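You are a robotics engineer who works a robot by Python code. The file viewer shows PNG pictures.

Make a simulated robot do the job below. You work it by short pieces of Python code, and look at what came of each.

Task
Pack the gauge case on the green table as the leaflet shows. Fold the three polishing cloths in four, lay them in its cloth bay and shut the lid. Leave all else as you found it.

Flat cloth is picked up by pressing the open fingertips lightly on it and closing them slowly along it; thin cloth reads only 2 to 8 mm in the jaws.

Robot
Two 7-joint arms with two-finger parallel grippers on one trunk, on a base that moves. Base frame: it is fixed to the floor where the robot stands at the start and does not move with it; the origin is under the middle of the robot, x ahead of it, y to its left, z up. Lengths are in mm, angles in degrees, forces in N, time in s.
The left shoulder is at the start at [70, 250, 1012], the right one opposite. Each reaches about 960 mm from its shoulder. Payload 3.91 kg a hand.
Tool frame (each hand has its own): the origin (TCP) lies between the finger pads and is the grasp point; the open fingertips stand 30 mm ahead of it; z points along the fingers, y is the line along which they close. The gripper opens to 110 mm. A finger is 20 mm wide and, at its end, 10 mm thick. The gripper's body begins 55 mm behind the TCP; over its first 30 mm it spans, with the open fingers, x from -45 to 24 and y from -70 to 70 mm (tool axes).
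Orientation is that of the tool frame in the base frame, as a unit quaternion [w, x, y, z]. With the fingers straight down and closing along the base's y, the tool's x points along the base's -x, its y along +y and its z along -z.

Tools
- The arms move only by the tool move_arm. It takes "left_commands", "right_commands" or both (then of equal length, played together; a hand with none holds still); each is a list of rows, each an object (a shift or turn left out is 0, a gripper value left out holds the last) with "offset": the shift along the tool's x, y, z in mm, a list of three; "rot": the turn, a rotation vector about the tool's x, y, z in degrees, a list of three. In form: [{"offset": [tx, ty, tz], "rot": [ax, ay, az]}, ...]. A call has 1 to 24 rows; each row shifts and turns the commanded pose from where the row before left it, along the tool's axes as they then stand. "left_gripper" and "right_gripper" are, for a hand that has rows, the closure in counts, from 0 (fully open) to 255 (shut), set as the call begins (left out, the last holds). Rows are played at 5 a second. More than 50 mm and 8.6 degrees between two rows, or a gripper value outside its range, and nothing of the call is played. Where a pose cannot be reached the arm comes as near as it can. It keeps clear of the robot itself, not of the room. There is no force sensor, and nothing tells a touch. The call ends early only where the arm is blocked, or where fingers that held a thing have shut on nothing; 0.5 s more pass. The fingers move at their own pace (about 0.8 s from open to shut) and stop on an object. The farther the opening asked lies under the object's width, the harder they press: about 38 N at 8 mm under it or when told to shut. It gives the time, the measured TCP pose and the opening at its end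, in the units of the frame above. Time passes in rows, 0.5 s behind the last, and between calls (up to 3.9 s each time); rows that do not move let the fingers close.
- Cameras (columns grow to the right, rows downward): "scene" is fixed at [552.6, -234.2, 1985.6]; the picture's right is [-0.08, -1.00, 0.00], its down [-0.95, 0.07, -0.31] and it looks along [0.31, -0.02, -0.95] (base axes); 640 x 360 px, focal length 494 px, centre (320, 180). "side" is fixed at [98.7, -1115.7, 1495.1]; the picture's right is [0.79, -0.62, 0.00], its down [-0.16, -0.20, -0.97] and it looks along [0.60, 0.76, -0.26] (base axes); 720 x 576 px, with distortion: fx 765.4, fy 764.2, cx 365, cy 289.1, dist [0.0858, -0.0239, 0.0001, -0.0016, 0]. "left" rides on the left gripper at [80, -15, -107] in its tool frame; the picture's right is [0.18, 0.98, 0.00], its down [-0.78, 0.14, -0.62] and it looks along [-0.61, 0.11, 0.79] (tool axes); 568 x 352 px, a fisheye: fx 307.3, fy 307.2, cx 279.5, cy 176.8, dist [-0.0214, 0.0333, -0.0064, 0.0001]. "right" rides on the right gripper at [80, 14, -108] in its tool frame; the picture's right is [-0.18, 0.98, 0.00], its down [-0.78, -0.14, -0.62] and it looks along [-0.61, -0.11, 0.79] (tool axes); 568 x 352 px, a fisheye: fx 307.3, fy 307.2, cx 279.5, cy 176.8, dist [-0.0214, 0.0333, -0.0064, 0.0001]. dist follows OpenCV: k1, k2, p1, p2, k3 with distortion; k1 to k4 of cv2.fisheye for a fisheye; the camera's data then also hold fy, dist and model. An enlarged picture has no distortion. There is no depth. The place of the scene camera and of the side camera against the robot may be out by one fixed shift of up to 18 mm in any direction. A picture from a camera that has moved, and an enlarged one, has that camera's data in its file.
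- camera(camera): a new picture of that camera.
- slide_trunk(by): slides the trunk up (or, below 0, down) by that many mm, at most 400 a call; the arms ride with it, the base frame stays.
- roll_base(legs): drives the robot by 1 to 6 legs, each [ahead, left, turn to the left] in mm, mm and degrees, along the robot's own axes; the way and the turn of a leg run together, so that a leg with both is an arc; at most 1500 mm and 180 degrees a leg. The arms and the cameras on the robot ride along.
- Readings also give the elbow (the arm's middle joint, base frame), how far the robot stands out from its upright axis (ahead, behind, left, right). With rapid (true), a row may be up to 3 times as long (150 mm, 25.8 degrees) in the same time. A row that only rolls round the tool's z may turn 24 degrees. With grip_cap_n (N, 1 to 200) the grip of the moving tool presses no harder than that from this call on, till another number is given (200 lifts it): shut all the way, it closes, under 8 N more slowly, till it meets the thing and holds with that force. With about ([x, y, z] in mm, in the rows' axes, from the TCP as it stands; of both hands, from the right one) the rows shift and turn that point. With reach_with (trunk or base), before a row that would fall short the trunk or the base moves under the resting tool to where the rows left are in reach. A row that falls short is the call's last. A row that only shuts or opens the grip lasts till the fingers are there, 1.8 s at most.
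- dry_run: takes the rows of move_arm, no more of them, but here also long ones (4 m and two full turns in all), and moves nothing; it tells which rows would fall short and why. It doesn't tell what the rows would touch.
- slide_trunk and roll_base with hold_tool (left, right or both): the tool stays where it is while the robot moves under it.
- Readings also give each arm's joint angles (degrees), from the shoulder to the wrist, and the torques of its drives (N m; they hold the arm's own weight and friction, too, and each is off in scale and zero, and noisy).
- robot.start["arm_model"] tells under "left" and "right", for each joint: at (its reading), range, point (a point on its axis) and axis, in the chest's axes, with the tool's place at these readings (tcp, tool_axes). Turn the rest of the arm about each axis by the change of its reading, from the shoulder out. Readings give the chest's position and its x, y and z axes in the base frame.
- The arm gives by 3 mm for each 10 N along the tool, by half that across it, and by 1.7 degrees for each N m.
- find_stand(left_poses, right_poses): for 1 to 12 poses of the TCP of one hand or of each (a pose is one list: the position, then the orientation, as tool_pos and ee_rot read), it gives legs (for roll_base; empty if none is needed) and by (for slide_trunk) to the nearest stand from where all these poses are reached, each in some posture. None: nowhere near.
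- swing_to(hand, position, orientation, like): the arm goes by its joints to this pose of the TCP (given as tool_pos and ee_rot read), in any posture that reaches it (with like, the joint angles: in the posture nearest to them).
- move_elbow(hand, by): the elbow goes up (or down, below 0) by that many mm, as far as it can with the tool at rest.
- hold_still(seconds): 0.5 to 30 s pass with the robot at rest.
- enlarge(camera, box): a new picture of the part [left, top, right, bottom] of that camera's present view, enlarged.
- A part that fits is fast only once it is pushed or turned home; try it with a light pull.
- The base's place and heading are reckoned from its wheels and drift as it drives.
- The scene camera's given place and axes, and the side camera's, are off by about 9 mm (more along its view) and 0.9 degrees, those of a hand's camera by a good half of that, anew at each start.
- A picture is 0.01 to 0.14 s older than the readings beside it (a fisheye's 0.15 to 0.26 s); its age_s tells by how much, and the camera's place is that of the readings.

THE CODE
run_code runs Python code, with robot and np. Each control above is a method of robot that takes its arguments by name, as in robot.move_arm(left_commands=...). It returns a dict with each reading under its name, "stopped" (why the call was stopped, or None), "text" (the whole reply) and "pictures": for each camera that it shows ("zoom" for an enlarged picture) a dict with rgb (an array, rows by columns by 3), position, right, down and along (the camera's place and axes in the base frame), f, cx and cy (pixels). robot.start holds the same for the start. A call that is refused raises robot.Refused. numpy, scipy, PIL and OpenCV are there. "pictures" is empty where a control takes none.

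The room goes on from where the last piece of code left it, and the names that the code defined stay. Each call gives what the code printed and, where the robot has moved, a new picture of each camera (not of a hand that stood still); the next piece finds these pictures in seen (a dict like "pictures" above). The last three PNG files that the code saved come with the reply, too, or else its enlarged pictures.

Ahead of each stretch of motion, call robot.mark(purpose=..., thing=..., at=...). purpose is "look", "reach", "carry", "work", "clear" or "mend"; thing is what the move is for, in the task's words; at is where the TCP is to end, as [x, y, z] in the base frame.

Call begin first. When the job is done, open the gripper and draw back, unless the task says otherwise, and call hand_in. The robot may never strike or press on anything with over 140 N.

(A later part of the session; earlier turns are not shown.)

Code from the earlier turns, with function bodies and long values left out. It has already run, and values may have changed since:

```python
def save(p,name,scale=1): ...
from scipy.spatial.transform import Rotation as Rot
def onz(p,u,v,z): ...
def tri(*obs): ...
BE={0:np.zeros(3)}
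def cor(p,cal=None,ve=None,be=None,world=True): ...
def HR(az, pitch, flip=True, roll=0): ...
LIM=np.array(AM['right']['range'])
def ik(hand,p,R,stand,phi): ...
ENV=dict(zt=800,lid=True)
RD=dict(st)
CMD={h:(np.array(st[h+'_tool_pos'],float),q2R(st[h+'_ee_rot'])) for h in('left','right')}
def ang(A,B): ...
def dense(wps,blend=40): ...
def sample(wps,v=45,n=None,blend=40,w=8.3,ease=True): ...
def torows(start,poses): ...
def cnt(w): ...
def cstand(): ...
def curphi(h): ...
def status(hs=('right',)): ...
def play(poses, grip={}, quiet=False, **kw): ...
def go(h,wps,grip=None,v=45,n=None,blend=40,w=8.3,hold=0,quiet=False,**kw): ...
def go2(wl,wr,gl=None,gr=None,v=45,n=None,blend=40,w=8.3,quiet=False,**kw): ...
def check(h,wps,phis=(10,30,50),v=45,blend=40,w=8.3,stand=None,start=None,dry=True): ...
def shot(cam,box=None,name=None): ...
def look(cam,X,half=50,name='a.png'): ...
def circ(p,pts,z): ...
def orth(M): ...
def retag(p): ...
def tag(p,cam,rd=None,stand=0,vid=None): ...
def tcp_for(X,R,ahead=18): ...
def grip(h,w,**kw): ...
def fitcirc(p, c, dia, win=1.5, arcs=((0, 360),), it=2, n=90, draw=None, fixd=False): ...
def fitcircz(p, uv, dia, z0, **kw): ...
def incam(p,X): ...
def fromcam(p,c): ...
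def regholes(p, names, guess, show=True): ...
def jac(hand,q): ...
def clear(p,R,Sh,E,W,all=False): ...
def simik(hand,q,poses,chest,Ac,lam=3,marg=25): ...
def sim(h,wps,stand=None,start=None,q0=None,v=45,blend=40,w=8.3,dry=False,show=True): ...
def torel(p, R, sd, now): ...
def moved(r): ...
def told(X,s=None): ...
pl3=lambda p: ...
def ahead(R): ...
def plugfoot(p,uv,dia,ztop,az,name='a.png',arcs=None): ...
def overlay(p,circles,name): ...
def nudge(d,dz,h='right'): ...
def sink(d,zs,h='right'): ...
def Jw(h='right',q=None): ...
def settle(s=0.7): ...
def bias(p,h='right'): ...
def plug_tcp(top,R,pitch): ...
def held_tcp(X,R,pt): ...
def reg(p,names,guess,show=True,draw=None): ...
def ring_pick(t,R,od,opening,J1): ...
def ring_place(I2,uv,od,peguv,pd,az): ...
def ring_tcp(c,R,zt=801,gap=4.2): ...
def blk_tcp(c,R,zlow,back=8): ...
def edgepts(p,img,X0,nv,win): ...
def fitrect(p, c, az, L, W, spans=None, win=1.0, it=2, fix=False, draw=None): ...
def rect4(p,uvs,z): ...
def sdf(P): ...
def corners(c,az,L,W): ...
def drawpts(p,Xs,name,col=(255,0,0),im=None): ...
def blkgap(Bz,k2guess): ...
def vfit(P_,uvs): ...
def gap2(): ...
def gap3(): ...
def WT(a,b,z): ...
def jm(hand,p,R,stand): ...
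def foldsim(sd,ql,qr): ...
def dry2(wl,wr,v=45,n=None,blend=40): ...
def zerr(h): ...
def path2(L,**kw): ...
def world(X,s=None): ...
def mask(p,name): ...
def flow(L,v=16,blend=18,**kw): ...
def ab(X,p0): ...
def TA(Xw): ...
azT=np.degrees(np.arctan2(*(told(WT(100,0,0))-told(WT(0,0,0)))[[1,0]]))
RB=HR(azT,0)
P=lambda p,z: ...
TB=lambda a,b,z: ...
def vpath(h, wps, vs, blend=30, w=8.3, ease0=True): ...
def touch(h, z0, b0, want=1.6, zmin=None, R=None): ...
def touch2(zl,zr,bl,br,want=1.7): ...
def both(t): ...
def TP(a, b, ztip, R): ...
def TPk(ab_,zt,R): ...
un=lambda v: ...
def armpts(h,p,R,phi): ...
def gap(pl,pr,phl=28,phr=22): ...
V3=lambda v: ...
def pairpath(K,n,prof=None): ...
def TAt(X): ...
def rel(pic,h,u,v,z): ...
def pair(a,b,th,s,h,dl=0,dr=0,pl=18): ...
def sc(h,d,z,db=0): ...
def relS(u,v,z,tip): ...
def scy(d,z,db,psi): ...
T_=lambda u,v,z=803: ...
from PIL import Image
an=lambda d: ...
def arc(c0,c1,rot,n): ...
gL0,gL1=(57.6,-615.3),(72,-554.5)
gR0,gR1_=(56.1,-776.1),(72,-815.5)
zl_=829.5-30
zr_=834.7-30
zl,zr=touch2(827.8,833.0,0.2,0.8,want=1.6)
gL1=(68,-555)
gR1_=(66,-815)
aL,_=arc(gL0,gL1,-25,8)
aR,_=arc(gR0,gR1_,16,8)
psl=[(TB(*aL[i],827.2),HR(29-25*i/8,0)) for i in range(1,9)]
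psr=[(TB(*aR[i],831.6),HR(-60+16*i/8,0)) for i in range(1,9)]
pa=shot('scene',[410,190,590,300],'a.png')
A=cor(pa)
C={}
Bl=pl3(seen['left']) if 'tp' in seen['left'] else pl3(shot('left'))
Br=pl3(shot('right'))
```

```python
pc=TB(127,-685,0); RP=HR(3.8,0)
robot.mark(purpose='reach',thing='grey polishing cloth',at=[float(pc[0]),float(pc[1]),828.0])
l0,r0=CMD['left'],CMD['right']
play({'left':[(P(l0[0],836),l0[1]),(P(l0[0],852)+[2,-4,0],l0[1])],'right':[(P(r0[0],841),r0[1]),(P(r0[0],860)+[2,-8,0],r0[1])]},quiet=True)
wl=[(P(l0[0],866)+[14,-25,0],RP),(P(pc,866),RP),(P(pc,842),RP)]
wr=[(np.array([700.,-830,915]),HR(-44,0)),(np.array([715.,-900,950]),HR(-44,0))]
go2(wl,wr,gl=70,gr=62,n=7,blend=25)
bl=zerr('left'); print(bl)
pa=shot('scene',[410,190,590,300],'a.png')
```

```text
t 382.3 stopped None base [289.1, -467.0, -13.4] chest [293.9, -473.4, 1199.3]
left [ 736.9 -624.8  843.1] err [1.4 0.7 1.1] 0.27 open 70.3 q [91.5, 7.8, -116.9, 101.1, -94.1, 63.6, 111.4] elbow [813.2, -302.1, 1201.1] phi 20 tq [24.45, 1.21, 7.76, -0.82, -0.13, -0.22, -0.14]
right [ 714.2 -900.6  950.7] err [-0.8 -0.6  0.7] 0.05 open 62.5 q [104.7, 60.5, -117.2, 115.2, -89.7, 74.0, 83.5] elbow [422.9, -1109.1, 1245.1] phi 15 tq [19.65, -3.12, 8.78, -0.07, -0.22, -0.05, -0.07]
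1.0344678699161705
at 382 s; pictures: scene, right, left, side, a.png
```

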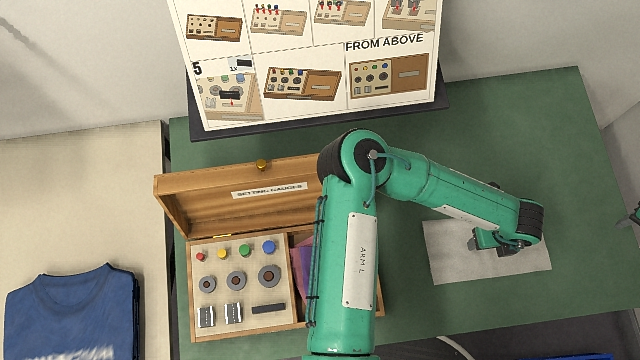

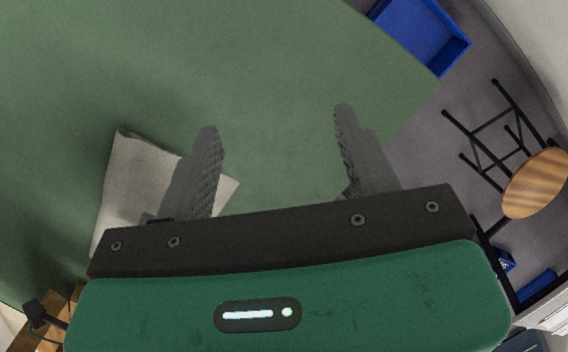

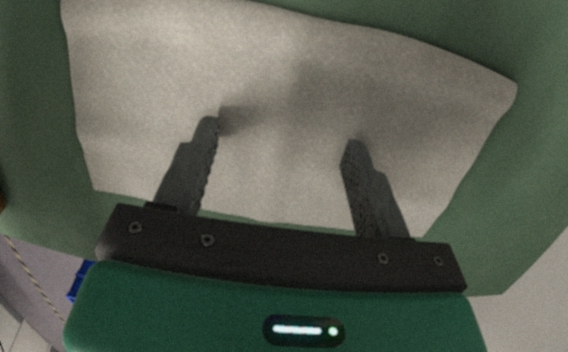

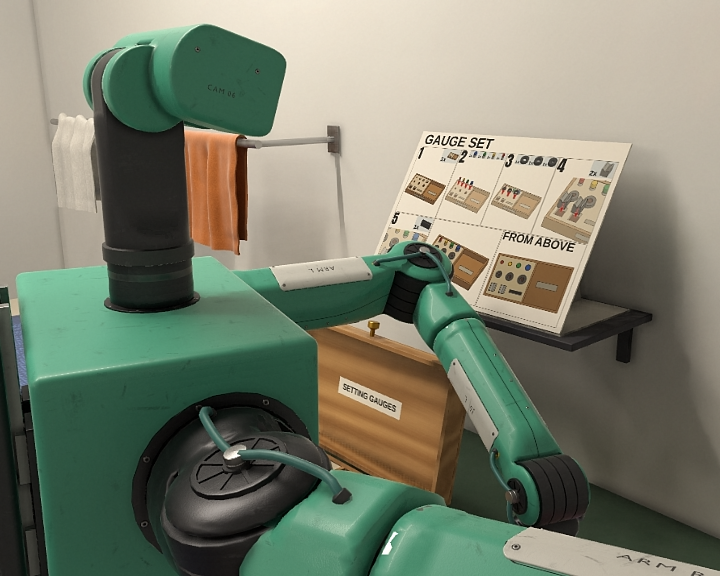

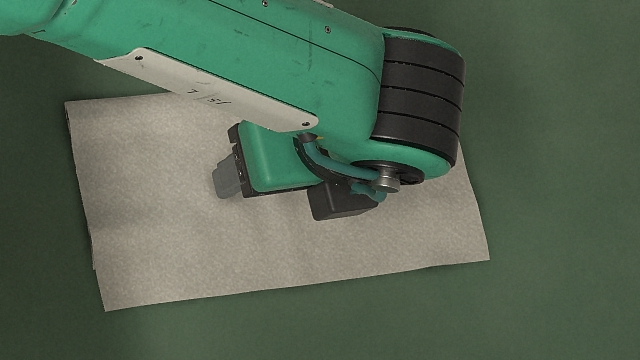

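```python
zc=touch('left',827.3,0.5,want=2.2,zmin=825.5); print('contact',zc,RD['left_joint torques'])
robot.mark(purpose='work',thing='grey polishing cloth',at=[float(pc[0]),float(pc[1]),828.0])
play({'left':[CMD['left']]},{'left':0},grip_cap_n=7.5)
for i in range(3):
    if RD['left_opening']<8: break
    play({'left':[CMD['left']]*5})
pa=shot('scene',[410,190,590,300],'a.png')
pb=shot('left',[30,0,540,260],'b.png')
```

```text
left z 827.3 give 1.71
left z 826.8123538250263 give 2.14
contact 828.9500101910909 [23.21, 0.41, 6.59, -1.53, -0.08, -0.2, -0.07]
t 388.7 stopped None base [289.1, -467.0, -13.4] chest [293.6, -473.3, 1199.6]
left [ 735.9 -625.7  829.7] err [ 0.4 -0.2  2.9] 0.47 open 3.6 q [90.2, 7.3, -117.6, 100.2, -95.7, 63.0, 112.0] elbow [812.2, -305.1, 1191.9] phi 20 tq [22.14, 0.54, 6.2, -0.93, -0.03, -0.13, -0.22]
at 389 s; pictures: scene, left, side, a.png, b.png
```

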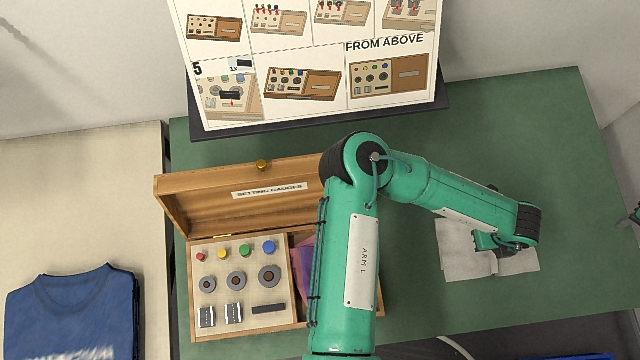

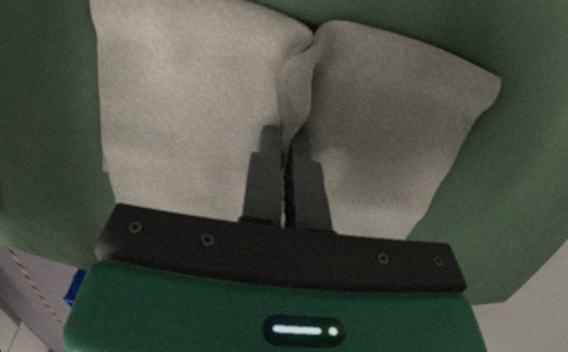

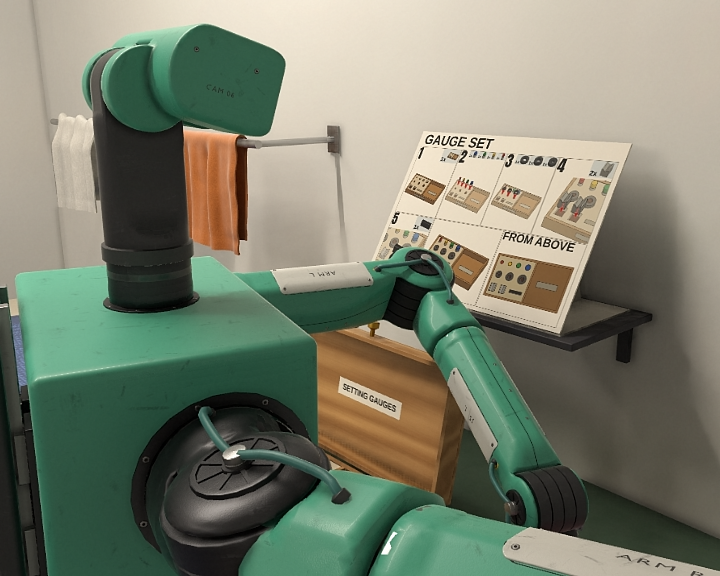

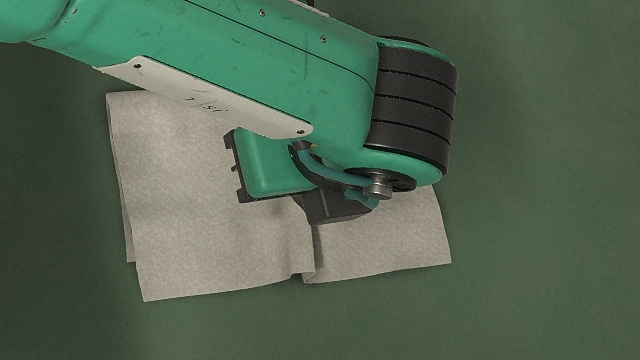

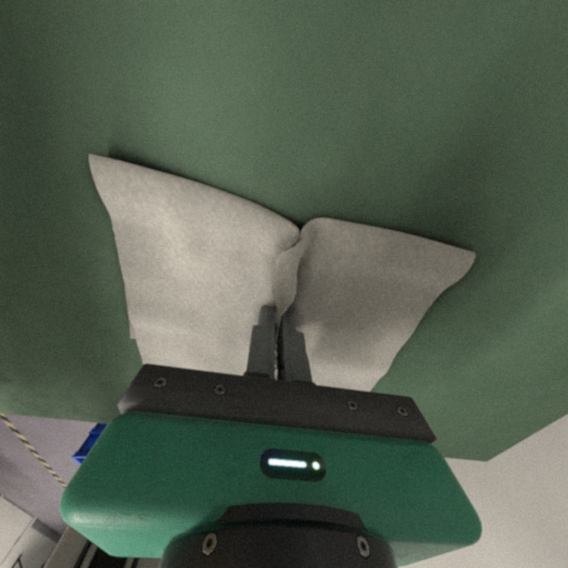

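```python
ea=np.array([np.cos(np.radians(azT)),np.sin(np.radians(azT)),0]); eb=np.array([-ea[1],ea[0],0])
def RT(t): return Rot.from_rotvec(-ea*np.radians(t)).as_matrix()@RB   # top of the hand leans toward +b
print(RT(20)[:,2]@eb)
for t in (0,20,28):
    wc=[(P(pc,897),RP),(P(pc,955)+[0,14,0],RP),(TB(116,-560,962),RB),(TB(117,-440,958),RB),(TB(117,-380,935),RT(t*.25)),(TB(117,-332,905),RT(t*.55)),(TB(117,-298,880),RT(t*.85)),(TB(117,-283+30*np.sin(np.radians(t)),866),RT(t))]
    sim('left',wc,dry=True)
```

```text
-0.34202014332566866
left rows 14 err 0.0 jmargin [63. 31. 22.  4. 50. 44. 60.] end q [  92.   78. -123.  138. -114.   70.   82.] elbow [ 608.  108. 1193.] 
    {'lid': (26, 'cam', 13), 'plugs': (52, 'grip', 13), 'case': (70, 'grip', 13), 'shelf': (73, 'upper', 0), 'leaflet': (82, 'upper', 0)}
    dry: every row is in reach
left rows 14 err 0.0 jmargin [63. 31. 23.  3. 56. 45. 60.] end q [  91.   92. -123.  136. -104.   50.   61.] elbow [ 516.  143. 1189.] 
    {'lid': (25, 'cam', 13), 'plugs': (35, 'grip', 13), 'case': (43, 'grip', 13), 'shelf': (74, 'upper', 0), 'leaflet': (82, 'upper', 0)}
    dry: every row is in reach
left rows 14 err 0.0 jmargin [63. 31. 23.  3. 58. 45. 60.] end q [  89.   96. -123.  134.  -95.   43.   49.] elbow [ 489.  149. 1189.] 
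    {'lid': (24, 'cam', 13), 'case': (31, 'grip', 13), 'plugs': (32, 'grip', 13), 'shelf': (74, 'upper', 0), 'leaflet': (82, 'upper', 0), 'table': (83, 'grip', 13), 'knob': (87, 'cam', 11)}
    dry: every row is in reach
at 389 s; pictures: scene, side
```

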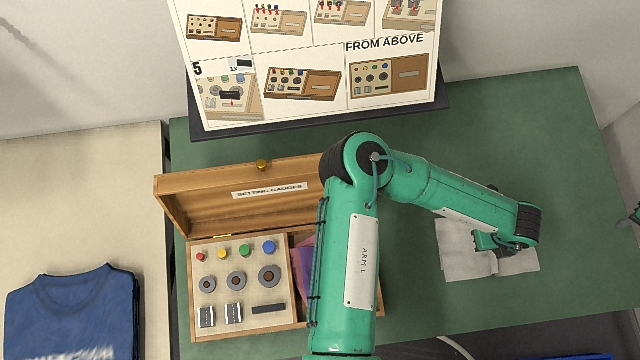

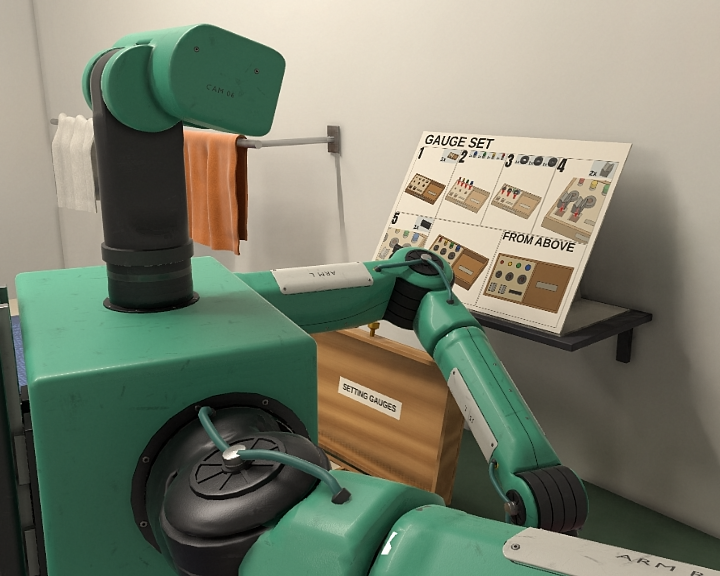

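```python
robot.mark(purpose='carry',thing='grey polishing cloth',at=[float(x) for x in TB(119,-274,866)])
ps=vpath('left',[(P(pc,850),RP),(P(pc,885),RP)],[7,13,14])
play({'left':ps},{'left':0},grip_cap_n=18)
pa=shot('scene',[410,190,590,300],'a.png')
pb=shot('left',[30,0,540,260],'b.png')
```

```text
t 390.3 stopped None base [289.1, -467.0, -13.4] chest [294.4, -473.5, 1199.5]
left [ 736.1 -624.7  885.9] err [0.6 0.8 0.9] 0.57 open 3.6 q [94.8, 9.1, -113.7, 103.7, -91.2, 66.8, 111.6] elbow [813.0, -293.1, 1225.1] phi 19 tq [23.97, 1.18, 8.92, -1.97, -0.07, 0.04, -0.22]
at 390 s; pictures: scene, left, side, a.png, b.png
```

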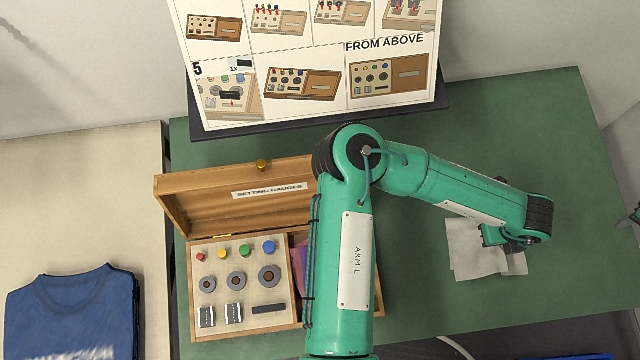

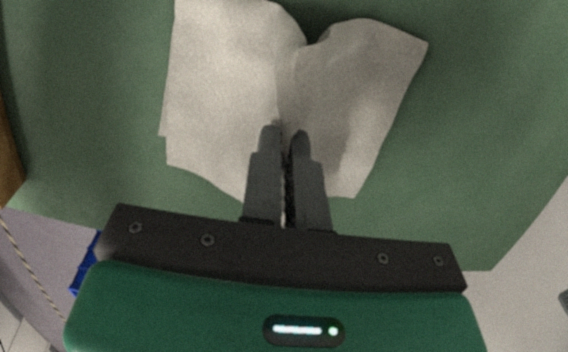

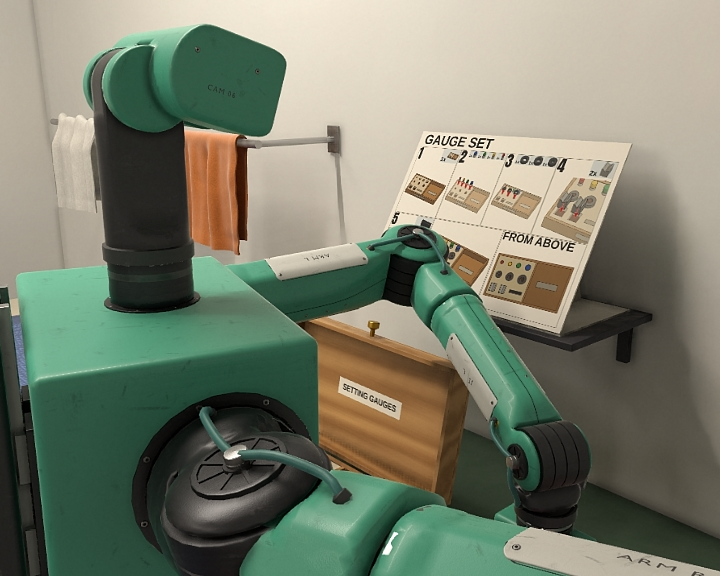

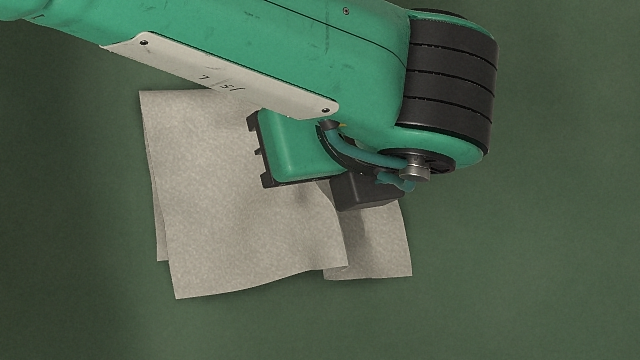

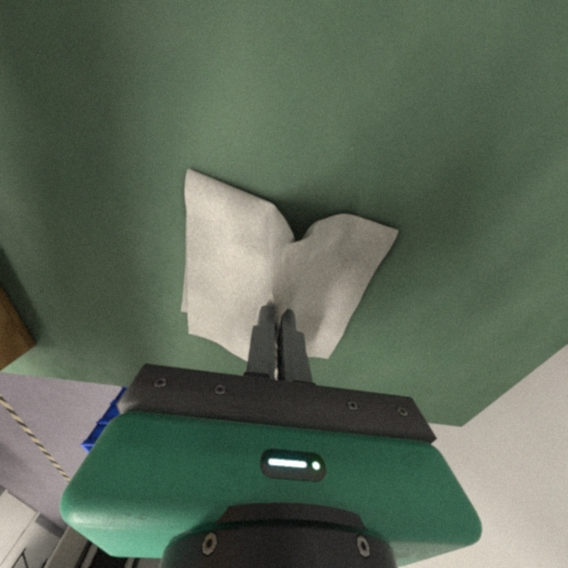

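```python
t=20
wc=[(P(pc,955)+[0,10,0],RP),(TB(118,-560,960),RB),(TB(119,-440,956),RB),(TB(119,-380,935),RT(t*.25)),(TB(119,-332,905),RT(t*.55)),(TB(119,-298,882),RT(t*.85)),(TB(119,-274,868),RT(t))]
sim('left',wc,dry=True)
ps=vpath('left',wc,[15,28,40,32,24,20,16,9]); print(len(ps))
play({'left':ps})
pa=shot('scene',[270,200,400,335],'a.png')
pb=shot('left',None,'b.png')
```

```text
left rows 12 err 0.0 jmargin [64. 33. 23.  3. 57. 45. 60.] end q [  91.   92. -123.  136. -104.   51.   61.] elbow [ 517.  143. 1189.] 
    {'lid': (23, 'cam', 11), 'plugs': (34, 'grip', 11), 'case': (45, 'grip', 11), 'knob': (87, 'cam', 10)}
    dry: every row is in reach
20
t 394.8 stopped None base [289.1, -467.0, -13.4] chest [293.0, -471.0, 1199.0]
left [ 697.2 -214.3  868.8] err [-0.2  1.9  0.8] 0.14 open 3.6 q [96.1, 92.1, -127.1, 136.1, -103.5, 51.1, 61.1] elbow [511.7, 145.3, 1186.9] phi 15 tq [7.91, -0.84, 6.33, 2.33, 0.07, -0.41, -0.12]
at 395 s; pictures: scene, left, side, a.png, b.png
```

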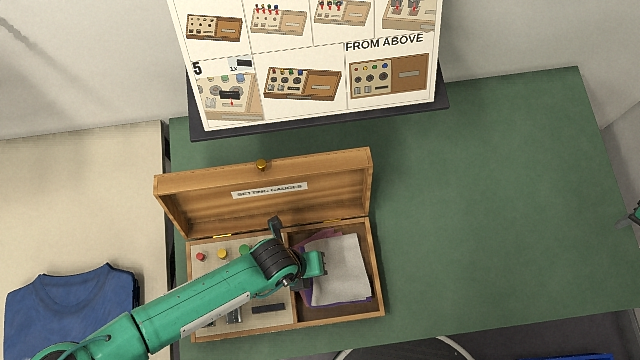

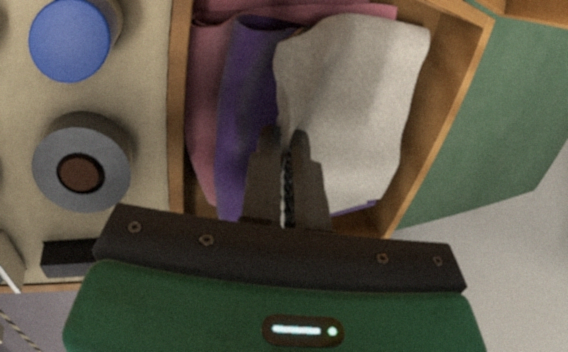

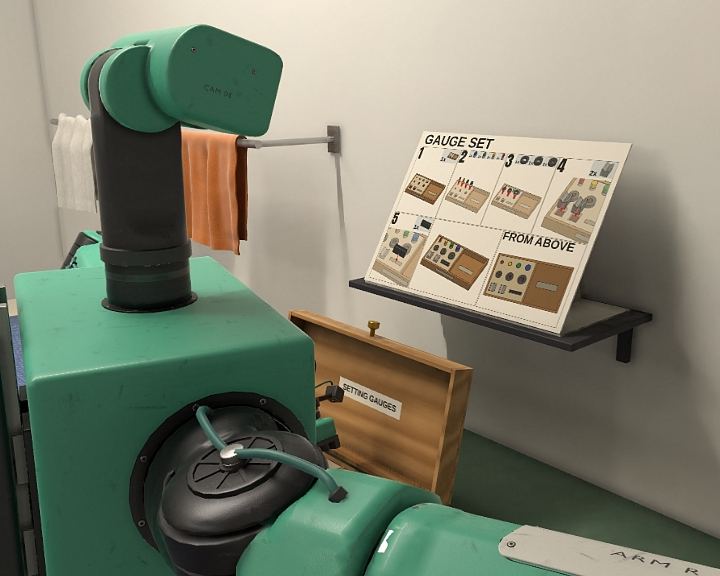

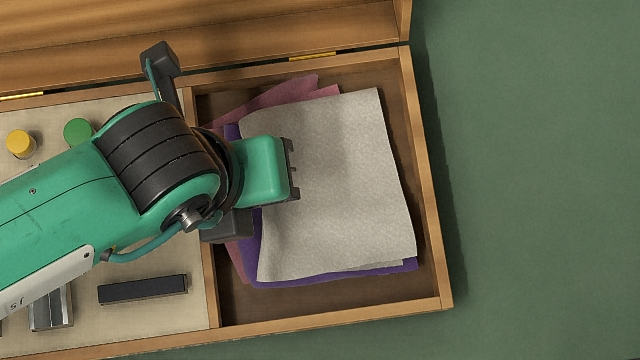

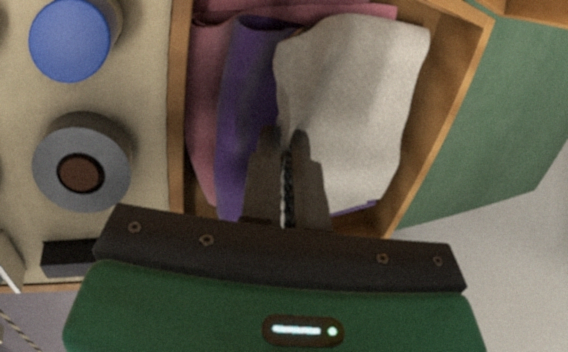

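```python
k1=shot('side',[335,300,415,364],'a.png')
k2=shot('scene',[225,140,305,200],'b.png')
k3=shot('side',[270,290,490,520],'c.png')
print(ENV)
```

```text
{'zt': 799, 'lid': True}
at 395 s; pictures: a.png, b.png, c.png
```

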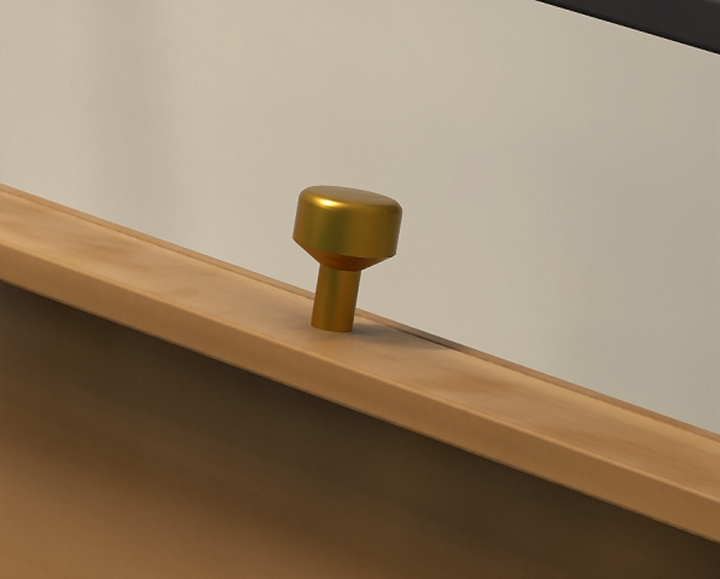

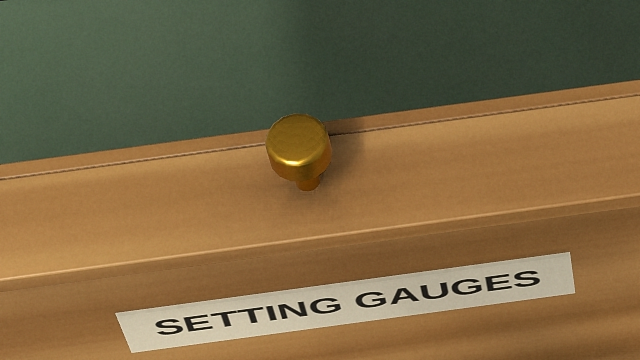

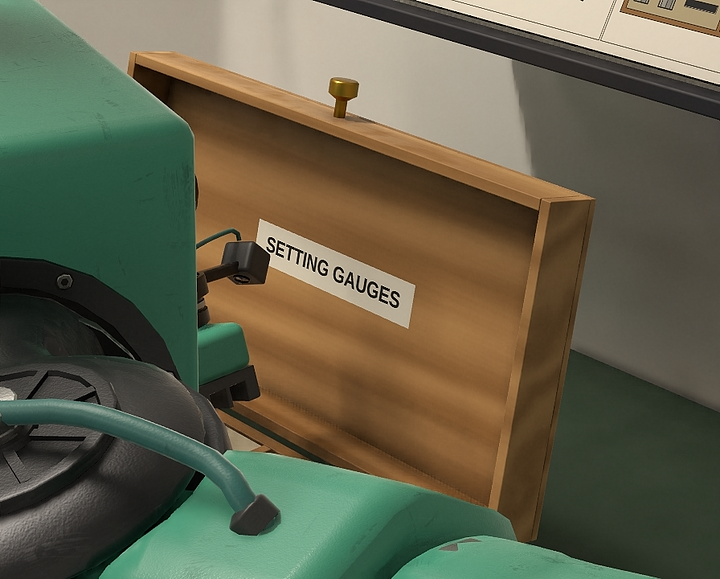

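```python
K1,K2_,K3=cor(k1),cor(k2),cor(k3)
for n,a_,b_ in [('top',(351,197),(297,139)),('base',(332,326),(308,183))]:
    X,e=tri((K1,*a_),(K2_,*b_)); print(n,X,e,np.round(TA(X),1))
Xt,_=tri((K1,351,197),(K2_,297,139))
print('head dia',105*np.dot(Xt-K1['position'],K1['along'])/K1['f'], 63*np.dot(Xt-K2_['position'],K2_['along'])/K2_['f'])
k4=shot('scene',[340,130,420,240],'a.png'); k5=shot('scene',[140,160,260,250],'b.png'); k6=shot('scene',[320,200,400,250],'c.png')
```

```text
top [ 879.4 -144.2 1086.9] [0.4, 0.4] [ 293.5 -207.1]
base [ 873.8 -144.8 1062.2] [0.9, 0.9] [ 287.9 -207.4]
head dia 20.040990133216273 19.638125284645966
at 395 s; pictures: a.png, b.png, c.png
```

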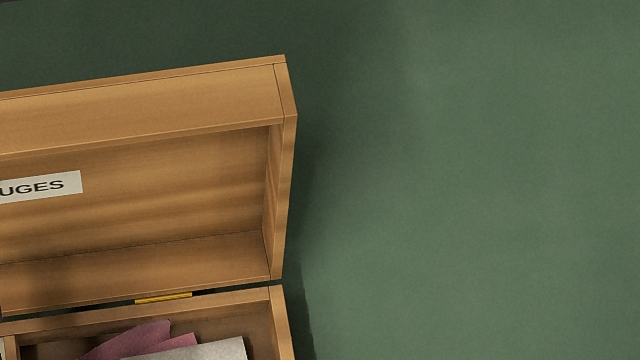

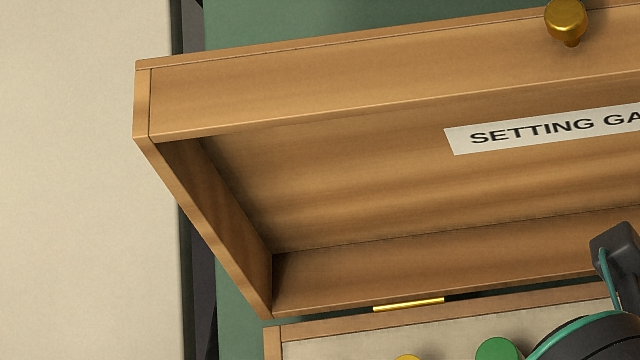

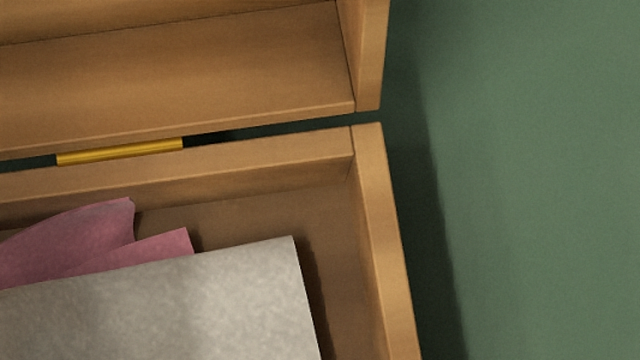

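```python
K4,K5,K6,A=cor(k4),cor(k5),cor(k6),cor(pa)
def T3(X): return np.r_[TA(X),X[2]]
Xi,e=tri((K3,541,199),(K4,297,115)); print('inner top R',T3(Xi),e)
Xo,e=tri((K3,595,199),(K4,284,55)); print('outer top R',T3(Xo),e)
XiL,e=tri((K3,128,72),(K5,133,137)); print('inner top L?',T3(XiL),e)
XoL,e=tri((K3,176,52),(K5,135,61)); print('outer top L?',T3(XoL),e)
for z in (850.5,):
    print('back R rim',T3(onz(K6,382,122,z)),'front R rim',T3(onz(A,453,306,z)),'back L rim',T3(onz(K5,263,328,z)))
for z in (850.5,852,854,856):
    print(z,'barrel R',T3(onz(K6,120,151,z)),'barrel L',T3(onz(K5,409,304,z)),'lid bottom R',T3(onz(K6,380,108,z+3)),'L',T3(onz(K5,272,319,z+3)))
print(T3(Xt), TAt(told(Xt)), told(Xt))
```

```text
inner top R [ 265.3 -414.6 1069.4] [2.0, 2.0]
outer top R [ 309.6 -416.5 1057.6] [0.2, 0.2]
inner top L? [ 271.7    8.9 1047. ] [1.7, 1.7]
outer top L? [ 309.1    2.4 1056.2] [1.2, 1.2]
back R rim [ 218.6 -418.7  850.5] front R rim [   0.1 -418.1  850.5] back L rim [216.8   0.5 850.5]
850.5 barrel R [ 220.5 -334.7  850.5] barrel L [219.5 -82.5 850.5] lid bottom R [ 222.5 -418.5  853.5] L [220.6  -5.6 853.5]
852 barrel R [ 220.1 -334.6  852. ] barrel L [219.1 -82.7 852. ] lid bottom R [ 222.2 -418.3  855. ] L [220.3  -6.  855. ]
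854 barrel R [ 219.7 -334.5  854. ] barrel L [218.7 -83.1 854. ] lid bottom R [ 221.7 -418.   857. ] L [219.8  -6.5 857. ]
856 barrel R [ 219.2 -334.4  856. ] barrel L [218.2 -83.5 856. ] lid bottom R [ 221.2 -417.8  859. ] L [219.3  -7.  859. ]
[ 293.5 -207.1 1086.9] [ 293.5 -207.1] [ 866.5 -136.7 1086.9]
at 395 s; pictures: none, as the robot has not moved
```

```python
pr_=shot('right'); save(pr_,'a.png',2)
print(robot.start['text'][:3000])
print([k for k in RD.keys()])
print({k:RD[k] for k in RD if 'stand' in k or 'out' in k})
```

```text
time: 0.0
left_tool_pos: [542.5, 157.1, 1182.4]
left_ee_rot: [-0.001, -0.003, 1.0, -0.001]
left_opening: 110.0
left_joint angles: [146.0, 27.2, -118.8, 84.0, -42.8, 97.9, -132.4]
left_joint torques: [19.74, -1.96, 6.51, -8.43, -0.03, -0.16, -0.14]
left_elbow: [281.9, 416.9, 1308.0]
right_tool_pos: [464.8, -342.1, 1196.0]
right_ee_rot: [0.003, -0.002, 1.0, -0.002]
right_opening: 110.0
right_joint angles: [161.3, 48.7, -129.5, 95.3, -47.4, 106.3, -143.3]
right_joint torques: [15.32, -11.75, 7.22, -6.46, -0.13, 0.07, -0.03]
right_elbow: [170.0, -540.0, 1269.1]
trunk travel left (down, up): [-447.0, 493.0]
robot x, y, heading: [-3.1, -1.6, -0.2]
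stands out: [600.0, 290.0, 500.0, 630.0]
chest position: [3.2, -0.6, 1011.9]
chest axes: [[1.0, 0.0, -0.0031], [0.0, 1.0, 0.0007], [0.0031, -0.0007, 1.0]]
['stopped', 'text', 'time', 'left_tool_pos', 'left_ee_rot', 'left_opening', 'left_joint angles', 'left_joint torques', 'left_elbow', 'right_tool_pos', 'right_ee_rot', 'right_opening', 'right_joint angles', 'right_joint torques', 'right_elbow', 'trunk travel left (down, up)', 'robot x, y, heading', 'stands out', 'chest position', 'chest axes', 'pictures', 'arm_model', "right joints allow a turn about the tool's z of", "left joints allow a turn about the tool's z of"]
{'stands out': [600.0, 290.0, 720.0, 670.0], "right joints allow a turn about the tool's z of": [90.0, -250.0], "left joints allow a turn about the tool's z of": [230.0, -110.0]}
at 395 s; pictures: a.png
```

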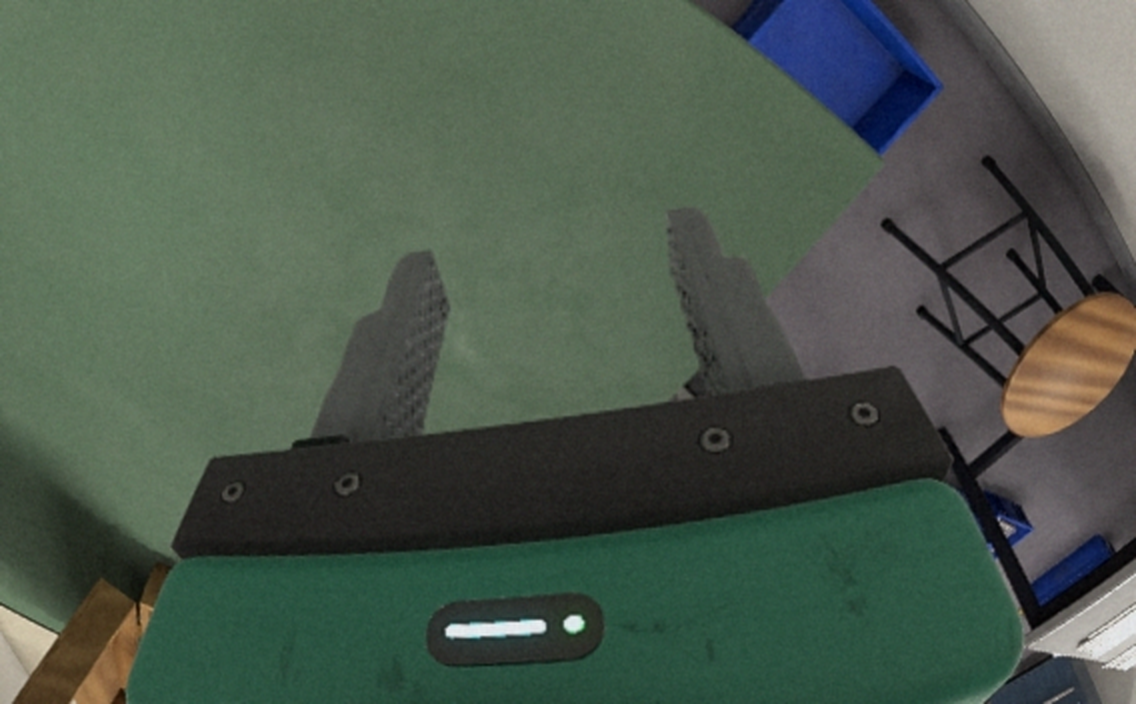

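```python
import cv2
pics={}
def scan(n,v,d=0):
    if isinstance(v,dict):
        if 'rgb' in v and 'position' in v: pics[id(v['rgb'])]=(n,v)
        elif d<3:
            for k,x in v.items(): scan(n+'.'+str(k),x,d+1)
    elif isinstance(v,(list,tuple)) and d<2 and len(v)<200:
        for k,x in enumerate(v): scan(n+'.'+str(k),x,d+1)
for k_,v_ in list(globals().items()):
    if k_ not in('pics',) and not k_.startswith('__'): scan(k_,v_)
scan('start',robot.start)
fish=[(n,v) for n,v in pics.values() if v['rgb'].shape[:2]==(352,568)]
print(len(pics),len(fish))
xs=np.arange(700,-1100,-6.); ys=np.arange(500,-1300,-6.)
G_=np.stack(np.meshgrid(xs,ys,indexing='ij'),-1); G3=np.concatenate([G_,np.zeros(G_.shape[:2]+(1,))],-1)
def floor(v):
    D=G3-np.array(v['position']); x=D@np.array(v['right']); y=D@np.array(v['down']); z=D@np.array(v['along'])
    r=np.hypot(x,y); th=np.arctan2(r,z); k=[-0.0214,0.0333,-0.0064,0.0001]; td=th*(1+k[0]*th**2+k[1]*th**4+k[2]*th**6+k[3]*th**8)
    u=279.5+307.3*td*x/r; w=176.8+307.2*td*y/r
    im=cv2.remap(v['rgb'],u.astype('f4'),w.astype('f4'),cv2.INTER_LINEAR); return im
tiles=[]
for n,v in fish:
    im=floor(v); m=im[110:190,90:210].astype(int); 
    g=((abs(m[...,0]-m[...,1])<14)&(m[...,2]>m[...,1])&(m.sum(-1)>150)).mean()
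    tiles.append((g,n,im))
tiles.sort(key=lambda t:-t[0]); print([(round(t[0],2),t[1]) for t in tiles[:12]])
out=[]
for g,n,im in tiles[:8]:
    im=np.ascontiguousarray(im); px=lambda x,y:(int((500-y)/6),int((700-x)/6))
    cv2.circle(im,px(289,-467),48,(255,255,0),1); cv2.circle(im,px(17,-402),48,(255,0,0),1); cv2.circle(im,px(0,0),48,(0,255,255),1); cv2.putText(im,n,(3,12),0,0.4,(255,255,255)); out.append(im)
while len(out)<8: out.append(out[0]*0)
Image.fromarray(np.vstack([np.hstack(out[:4]),np.hstack(out[4:])])).save('a.png')
```

```text
118 14
[(np.float64(0.23), 'gR1f'), (np.float64(0.21), 'pc_'), (np.float64(0.13), 'seen.right'), (np.float64(0.13), 'pr_'), (np.float64(0.03), 'Br'), (np.float64(0.01), 'seen.left'), (np.float64(0.01), 'pb'), (np.float64(0.0), 'prr'), (np.float64(0.0), 'c'), (np.float64(0.0), 'start.pictures.right'), (np.float64(0.0), 'start.pictures.left'), (np.float64(0.0), 'pl_')]
at 395 s; pictures: a.png
```

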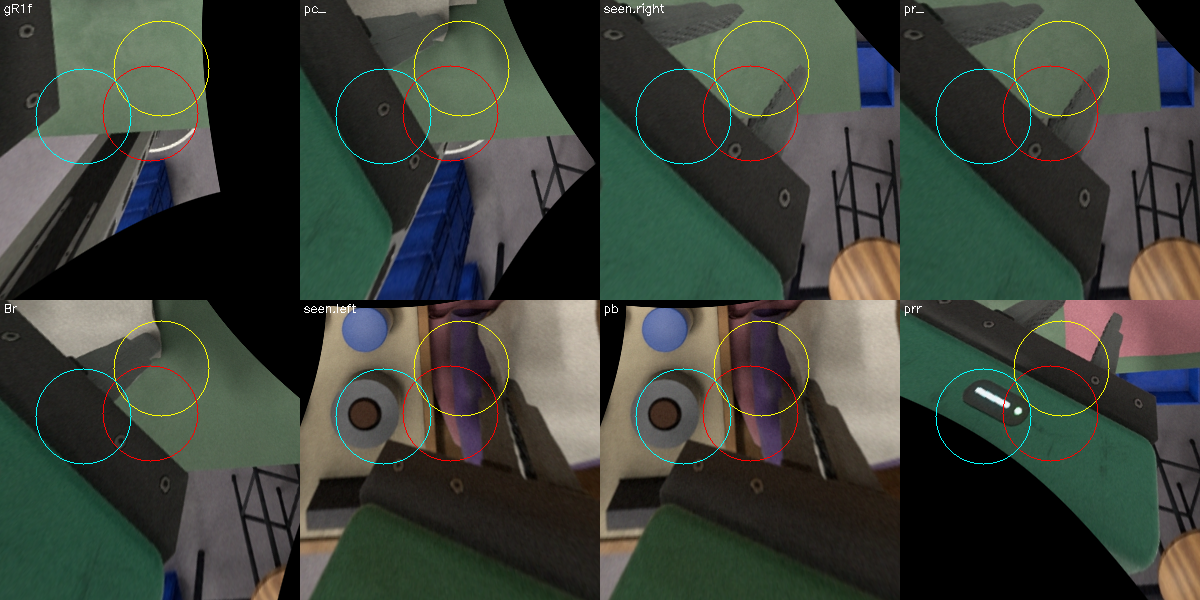

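```python
wo=[(TB(119,-265,882),RT(20)),(TB(119,-250,910),RT(20)),(TB(122,-232,965),RT(16))]
sim('left',wo,dry=True)
ps=[CMD['left']]+vpath('left',wo,[8,12,24,26]); print(len(ps))
t_=robot.dry_run(left_commands=torows(CMD['left'],ps))['text']; print(t_)
if 'every row' in t_:
    robot.mark(purpose='clear',thing='grey polishing cloth',at=[float(x) for x in wo[-1][0]])
    play({'left':ps},{'left':32},grip_cap_n=200)
    pa=shot('scene',[270,200,400,335],'a.png')
    pb=shot('left',None,'b.png')
```

```text
left rows 4 err 0.0 jmargin [ 69.  45.  24.   4.  64.  42. 114.] end q [ 101.  102. -111.  140.  -90.   73.   54.] elbow [ 450.  155. 1179.] 
    {'lid': (27, 'cam', 0), 'plugs': (46, 'grip', 0), 'knob': (53, 'cam', 2), 'case': (63, 'grip', 0)}
    dry: every row is in reach
7
every row is in reach
t 397.1 stopped None base [289.1, -467.0, -13.4] chest [293.0, -470.9, 1199.7]
left [ 696.  -172.5  965.8] err [-1.3  1.6  0.8] 0.29 open 31.5 q [98.5, 102.6, -108.0, 139.8, -89.5, 71.8, 53.9] elbow [442.9, 154.9, 1184.0] phi 3 tq [4.16, -1.9, 6.52, -0.54, 0.07, -0.34, -0.07]
at 397 s; pictures: scene, left, side, a.png, b.png
```

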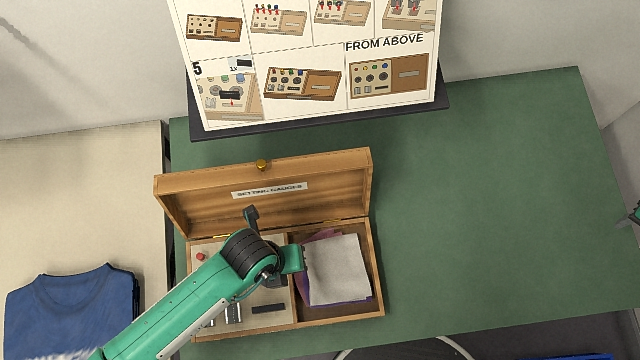

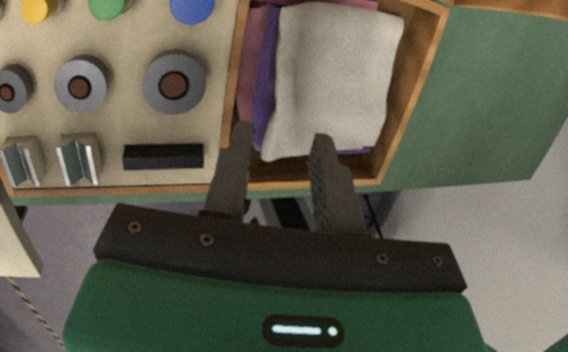

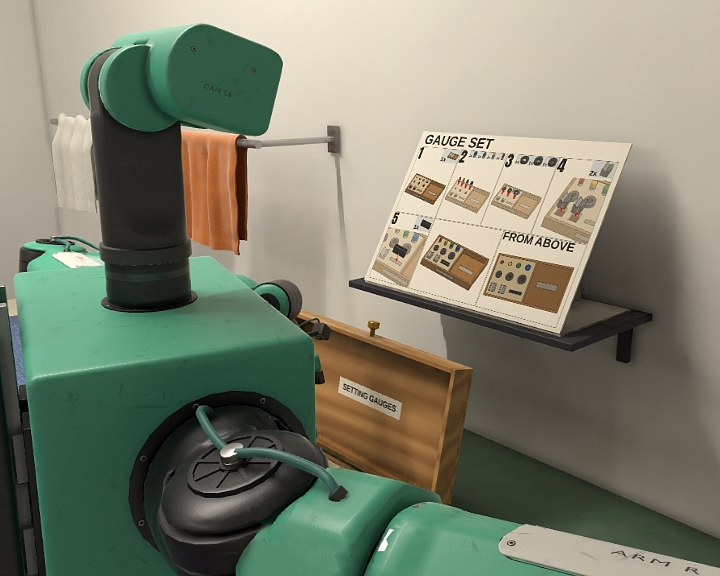

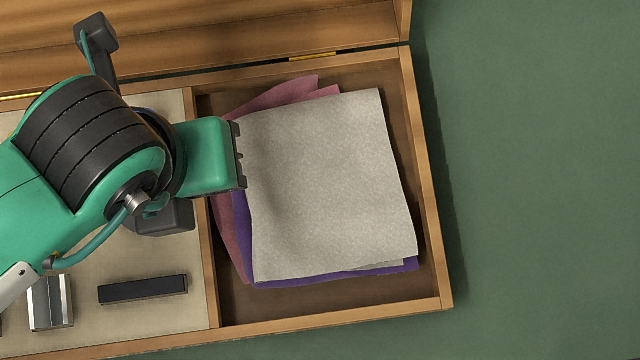

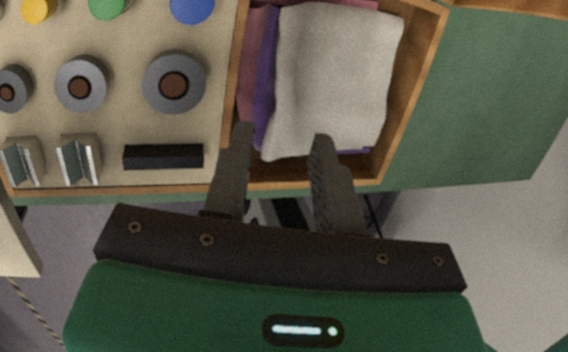

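```python
pb=shot('left',[200,0,460,200],'b.png')
HA,HZ=220.0,851.5; KR=240.6; TH0=107.5; TH1=5.5; KB=-207.3
def lidpose(th,ph,d=12,r=KR,b=KB):
    R=HR(azT,ph); a=HA-r*np.cos(np.radians(th)); z=HZ+r*np.sin(np.radians(th))
    return TB(a,b,z)-(30-d)*R[:,2],R
for back,turn in [(150,0),(190,0),(190,8),(150,14),(190,14),(120,20)]:
    h0=np.radians(-13.4+turn/2); sx,sy=293-back*np.cos(h0),-471-back*np.sin(h0); stn=(sx,sy,-13.4+turn,1200)
    for p0,p1 in [(35,25),(35,35),(40,45)]:
        res=[]
        for f in np.linspace(0,1,8):
            p,R=lidpose(TH0+f*(TH1-TH0),p0+f*(p1-p0)); s=ik('left',p,R,stn,5)
            if s is None: res=None; break
            res.append(s[0])
        if res is None: print(back,turn,p0,p1,'none'); continue
        Q=np.array(res); print(back,turn,p0,p1,np.round([sx,sy]),'margin',np.minimum(Q-LIM[:,0],LIM[:,1]-Q).min(0).round(),Q[0].round(),Q[-1].round())
for ph in (25,30,35,45):
    p,R=lidpose(TH0,ph); s=ik('left',p,R,(105,-445,0,1200),5); print(ph,clear(p,R,s[2],s[3],s[4],True)[:4])
```

```text
150 0 35 25 none
150 0 35 35 none
150 0 40 45 none
190 0 35 25 none
190 0 35 35 none
190 0 40 45 none
190 8 35 25 [ 106. -440.] margin [57. 70. 38.  2. 24. 38. 90.] [ 103.   55. -100.   94. -110.   67.   54.] [  61.   75.  -88.  140. -140.   74.   82.]
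190 8 35 35 none
190 8 40 45 none
150 14 35 25 [ 144. -454.] margin [61. 74. 42.  0. 22. 38. 90.] [ 102.   51.  -99.   97. -110.   67.   54.] [  66.   72.  -94.  142. -142.   74.   82.]
150 14 35 35 none
150 14 40 45 none
190 14 35 25 [ 104. -450.] margin [64. 70. 44.  6. 26. 39. 92.] [ 100.   47.  -98.   89. -109.   66.   51.] [  71.   68.  -97.  136. -138.   73.   80.]
190 14 35 35 [ 104. -450.] margin [64. 70. 44.  3. 10. 40. 86.] [ 100.   47.  -98.   89. -109.   66.   51.] [  65.   69.  -96.  139. -154.   73.   86.]
190 14 40 45 [ 104. -450.] margin [65. 71. 44.  0. -8. 40. 81.] [ 100.   48.  -98.   92. -115.   63.   55.] [  56.   70.  -94.  141. -172.   73.   91.]
120 20 35 25 none
120 20 35 35 none
120 20 40 45 none
25 [(56, 'leaflet', 'cam'), (69, 'knob', 'grip'), (75, 'shelf', 'grip'), (84, 'lid', 'grip')]
30 [(70, 'knob', 'grip'), (70, 'leaflet', 'cam'), (81, 'shelf', 'grip'), (83, 'lid', 'grip')]
35 [(70, 'knob', 'grip'), (81, 'lid', 'grip'), (83, 'leaflet', 'cam'), (87, 'shelf', 'grip')]
45 [(72, 'knob', 'grip'), (79, 'lid', 'grip'), (98, 'shelf', 'grip'), (108, 'leaflet', 'cam')]
at 397 s; pictures: b.png
```

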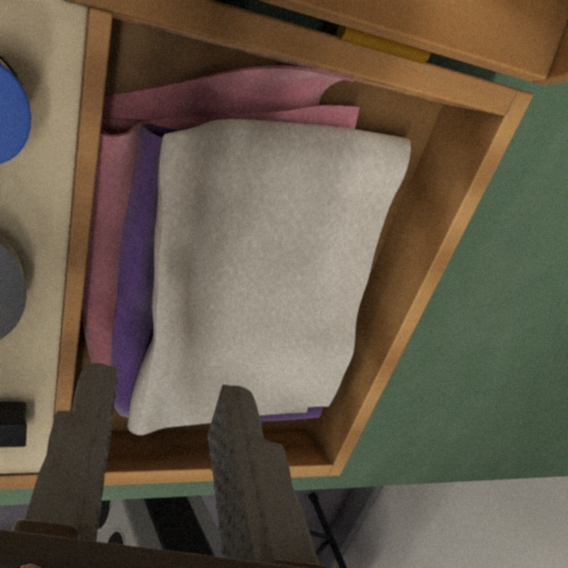

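```python
for sx,sy,hd in [(105,-450,0),(105,-350,0),(105,-280,0),(105,-220,0),(120,-280,4),(105,-280,-6),(105,-220,-13.4),(105,-300,-13.4)]:
    stn=(sx,sy,hd,1200)
    for p0,p1 in [(28,28),(28,40)]:
        res=[]
        for f in np.linspace(0,1,8):
            p,R=lidpose(TH0+f*(TH1-TH0),p0+f*(p1-p0)); s=ik('left',p,R,stn,5)
            if s is None: res=None; break
            res.append(s[0])
        if res is None: print(stn,p0,p1,'none'); continue
        Q=np.array(res); print(stn,p0,p1,'margin',np.minimum(Q-LIM[:,0],LIM[:,1]-Q).min(0).round(),Q[0].round(),Q[-1].round(),s[3].round())
print(LIM, BE)
```

```text
(105, -450, 0, 1200) 28 28 margin [63. 68. 44.  5. 21. 39. 90.] [ 101.   45.  -98.   84. -102.   71.   46.] [  68.   70.  -96.  138. -143.   73.   82.] [ 321.  168. 1140.]
(105, -450, 0, 1200) 28 40 margin [63. 68. 44.  1.  1. 40. 83.] [ 101.   45.  -98.   84. -102.   71.   46.] [  59.   71.  -93.  141. -163.   73.   89.] [ 304.  171. 1121.]
(105, -350, 0, 1200) 28 28 margin [67. 59. 40.  6. 22. 31. 73.] [ 100.   36.  -96.   84. -105.   74.   55.] [  79.   50. -107.  137. -142.   82.   99.] [ 440.  194. 1141.]
(105, -350, 0, 1200) 28 40 margin [67. 59. 36.  2.  3. 28. 67.] [ 100.   36.  -96.   84. -105.   74.   55.] [  75.   49. -111.  140. -161.   87.  105.] [ 440.  190. 1122.]
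(105, -280, 0, 1200) 28 28 margin [69. 51. 38.  9. 25. 27. 64.] [  99.   28.  -94.   82. -106.   77.   60.] [  81.   36. -109.  133. -139.   86.  108.] [ 504.  191. 1143.]
(105, -280, 0, 1200) 28 40 margin [69. 51. 34.  6.  9. 22. 58.] [  99.   28.  -94.   82. -106.   77.   60.] [  79.   34. -113.  136. -155.   93.  114.] [ 509.  179. 1125.]
(105, -220, 0, 1200) 28 28 margin [70. 44. 38. 14. 29. 24. 58.] [  98.   21.  -93.   79. -107.   78.   64.] [  82.   25. -109.  128. -135.   88.  114.] [ 541.  184. 1144.]
(105, -220, 0, 1200) 28 40 margin [70. 44. 34. 11. 14. 19. 52.] [  98.   21.  -93.   79. -107.   78.   64.] [  80.   23. -113.  131. -150.   96.  120.] [ 545.  167. 1128.]
(120, -280, 4, 1200) 28 28 margin [69. 47. 38. 10. 25. 27. 63.] [  99.   24.  -94.   81. -106.   77.   60.] [  82.   31. -109.  132. -139.   86.  109.] [ 505.  191. 1143.]
(120, -280, 4, 1200) 28 40 margin [70. 47. 33.  7.  9. 22. 58.] [  99.   24.  -94.   81. -106.   77.   60.] [  79.   29. -114.  135. -155.   93.  114.] [ 509.  179. 1126.]
(105, -280, -6, 1200) 28 28 margin [67. 60. 38.  5. 23. 25. 61.] [ 100.   37.  -96.   88. -107.   77.   63.] [  80.   43. -109.  137. -141.   88.  111.] [ 526.  188. 1140.]
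(105, -280, -6, 1200) 28 40 margin [67. 60. 33.  2.  7. 19. 55.] [ 100.   37.  -96.   88. -107.   77.   63.] [  77.   40. -114.  139. -157.   96.  117.] [ 532.  173. 1122.]
(105, -220, -13.4, 1200) 28 28 margin [66. 63. 37.  5. 25. 21. 51.] [ 101.   42.  -96.   93. -108.   81.   70.] [  80.   40. -110.  137. -139.   93.  121.] [ 593.  168. 1140.]
(105, -220, -13.4, 1200) 28 40 margin [67. 58. 32.  2. 11. 13. 45.] [ 101.   42.  -96.   93. -108.   81.   70.] [  78.   35. -115.  139. -153.  102.  127.] [ 600.  143. 1123.]
(105, -300, -13.4, 1200) 28 28 none
(105, -300, -13.4, 1200) 28 40 none
[[ -66.  170.]
 [ -23.  147.]
 [-147.  147.]
 [   2.  144.]
 [-164.  164.]
 [-115.  115.]
 [-172.  172.]] {0: array([0., 0., 0.]), 1: array([ 2.6, -1.5,  0.4]), 2: array([10.2, -5.7, -0.6])}
at 397 s; pictures: none, as the robot has not moved
```

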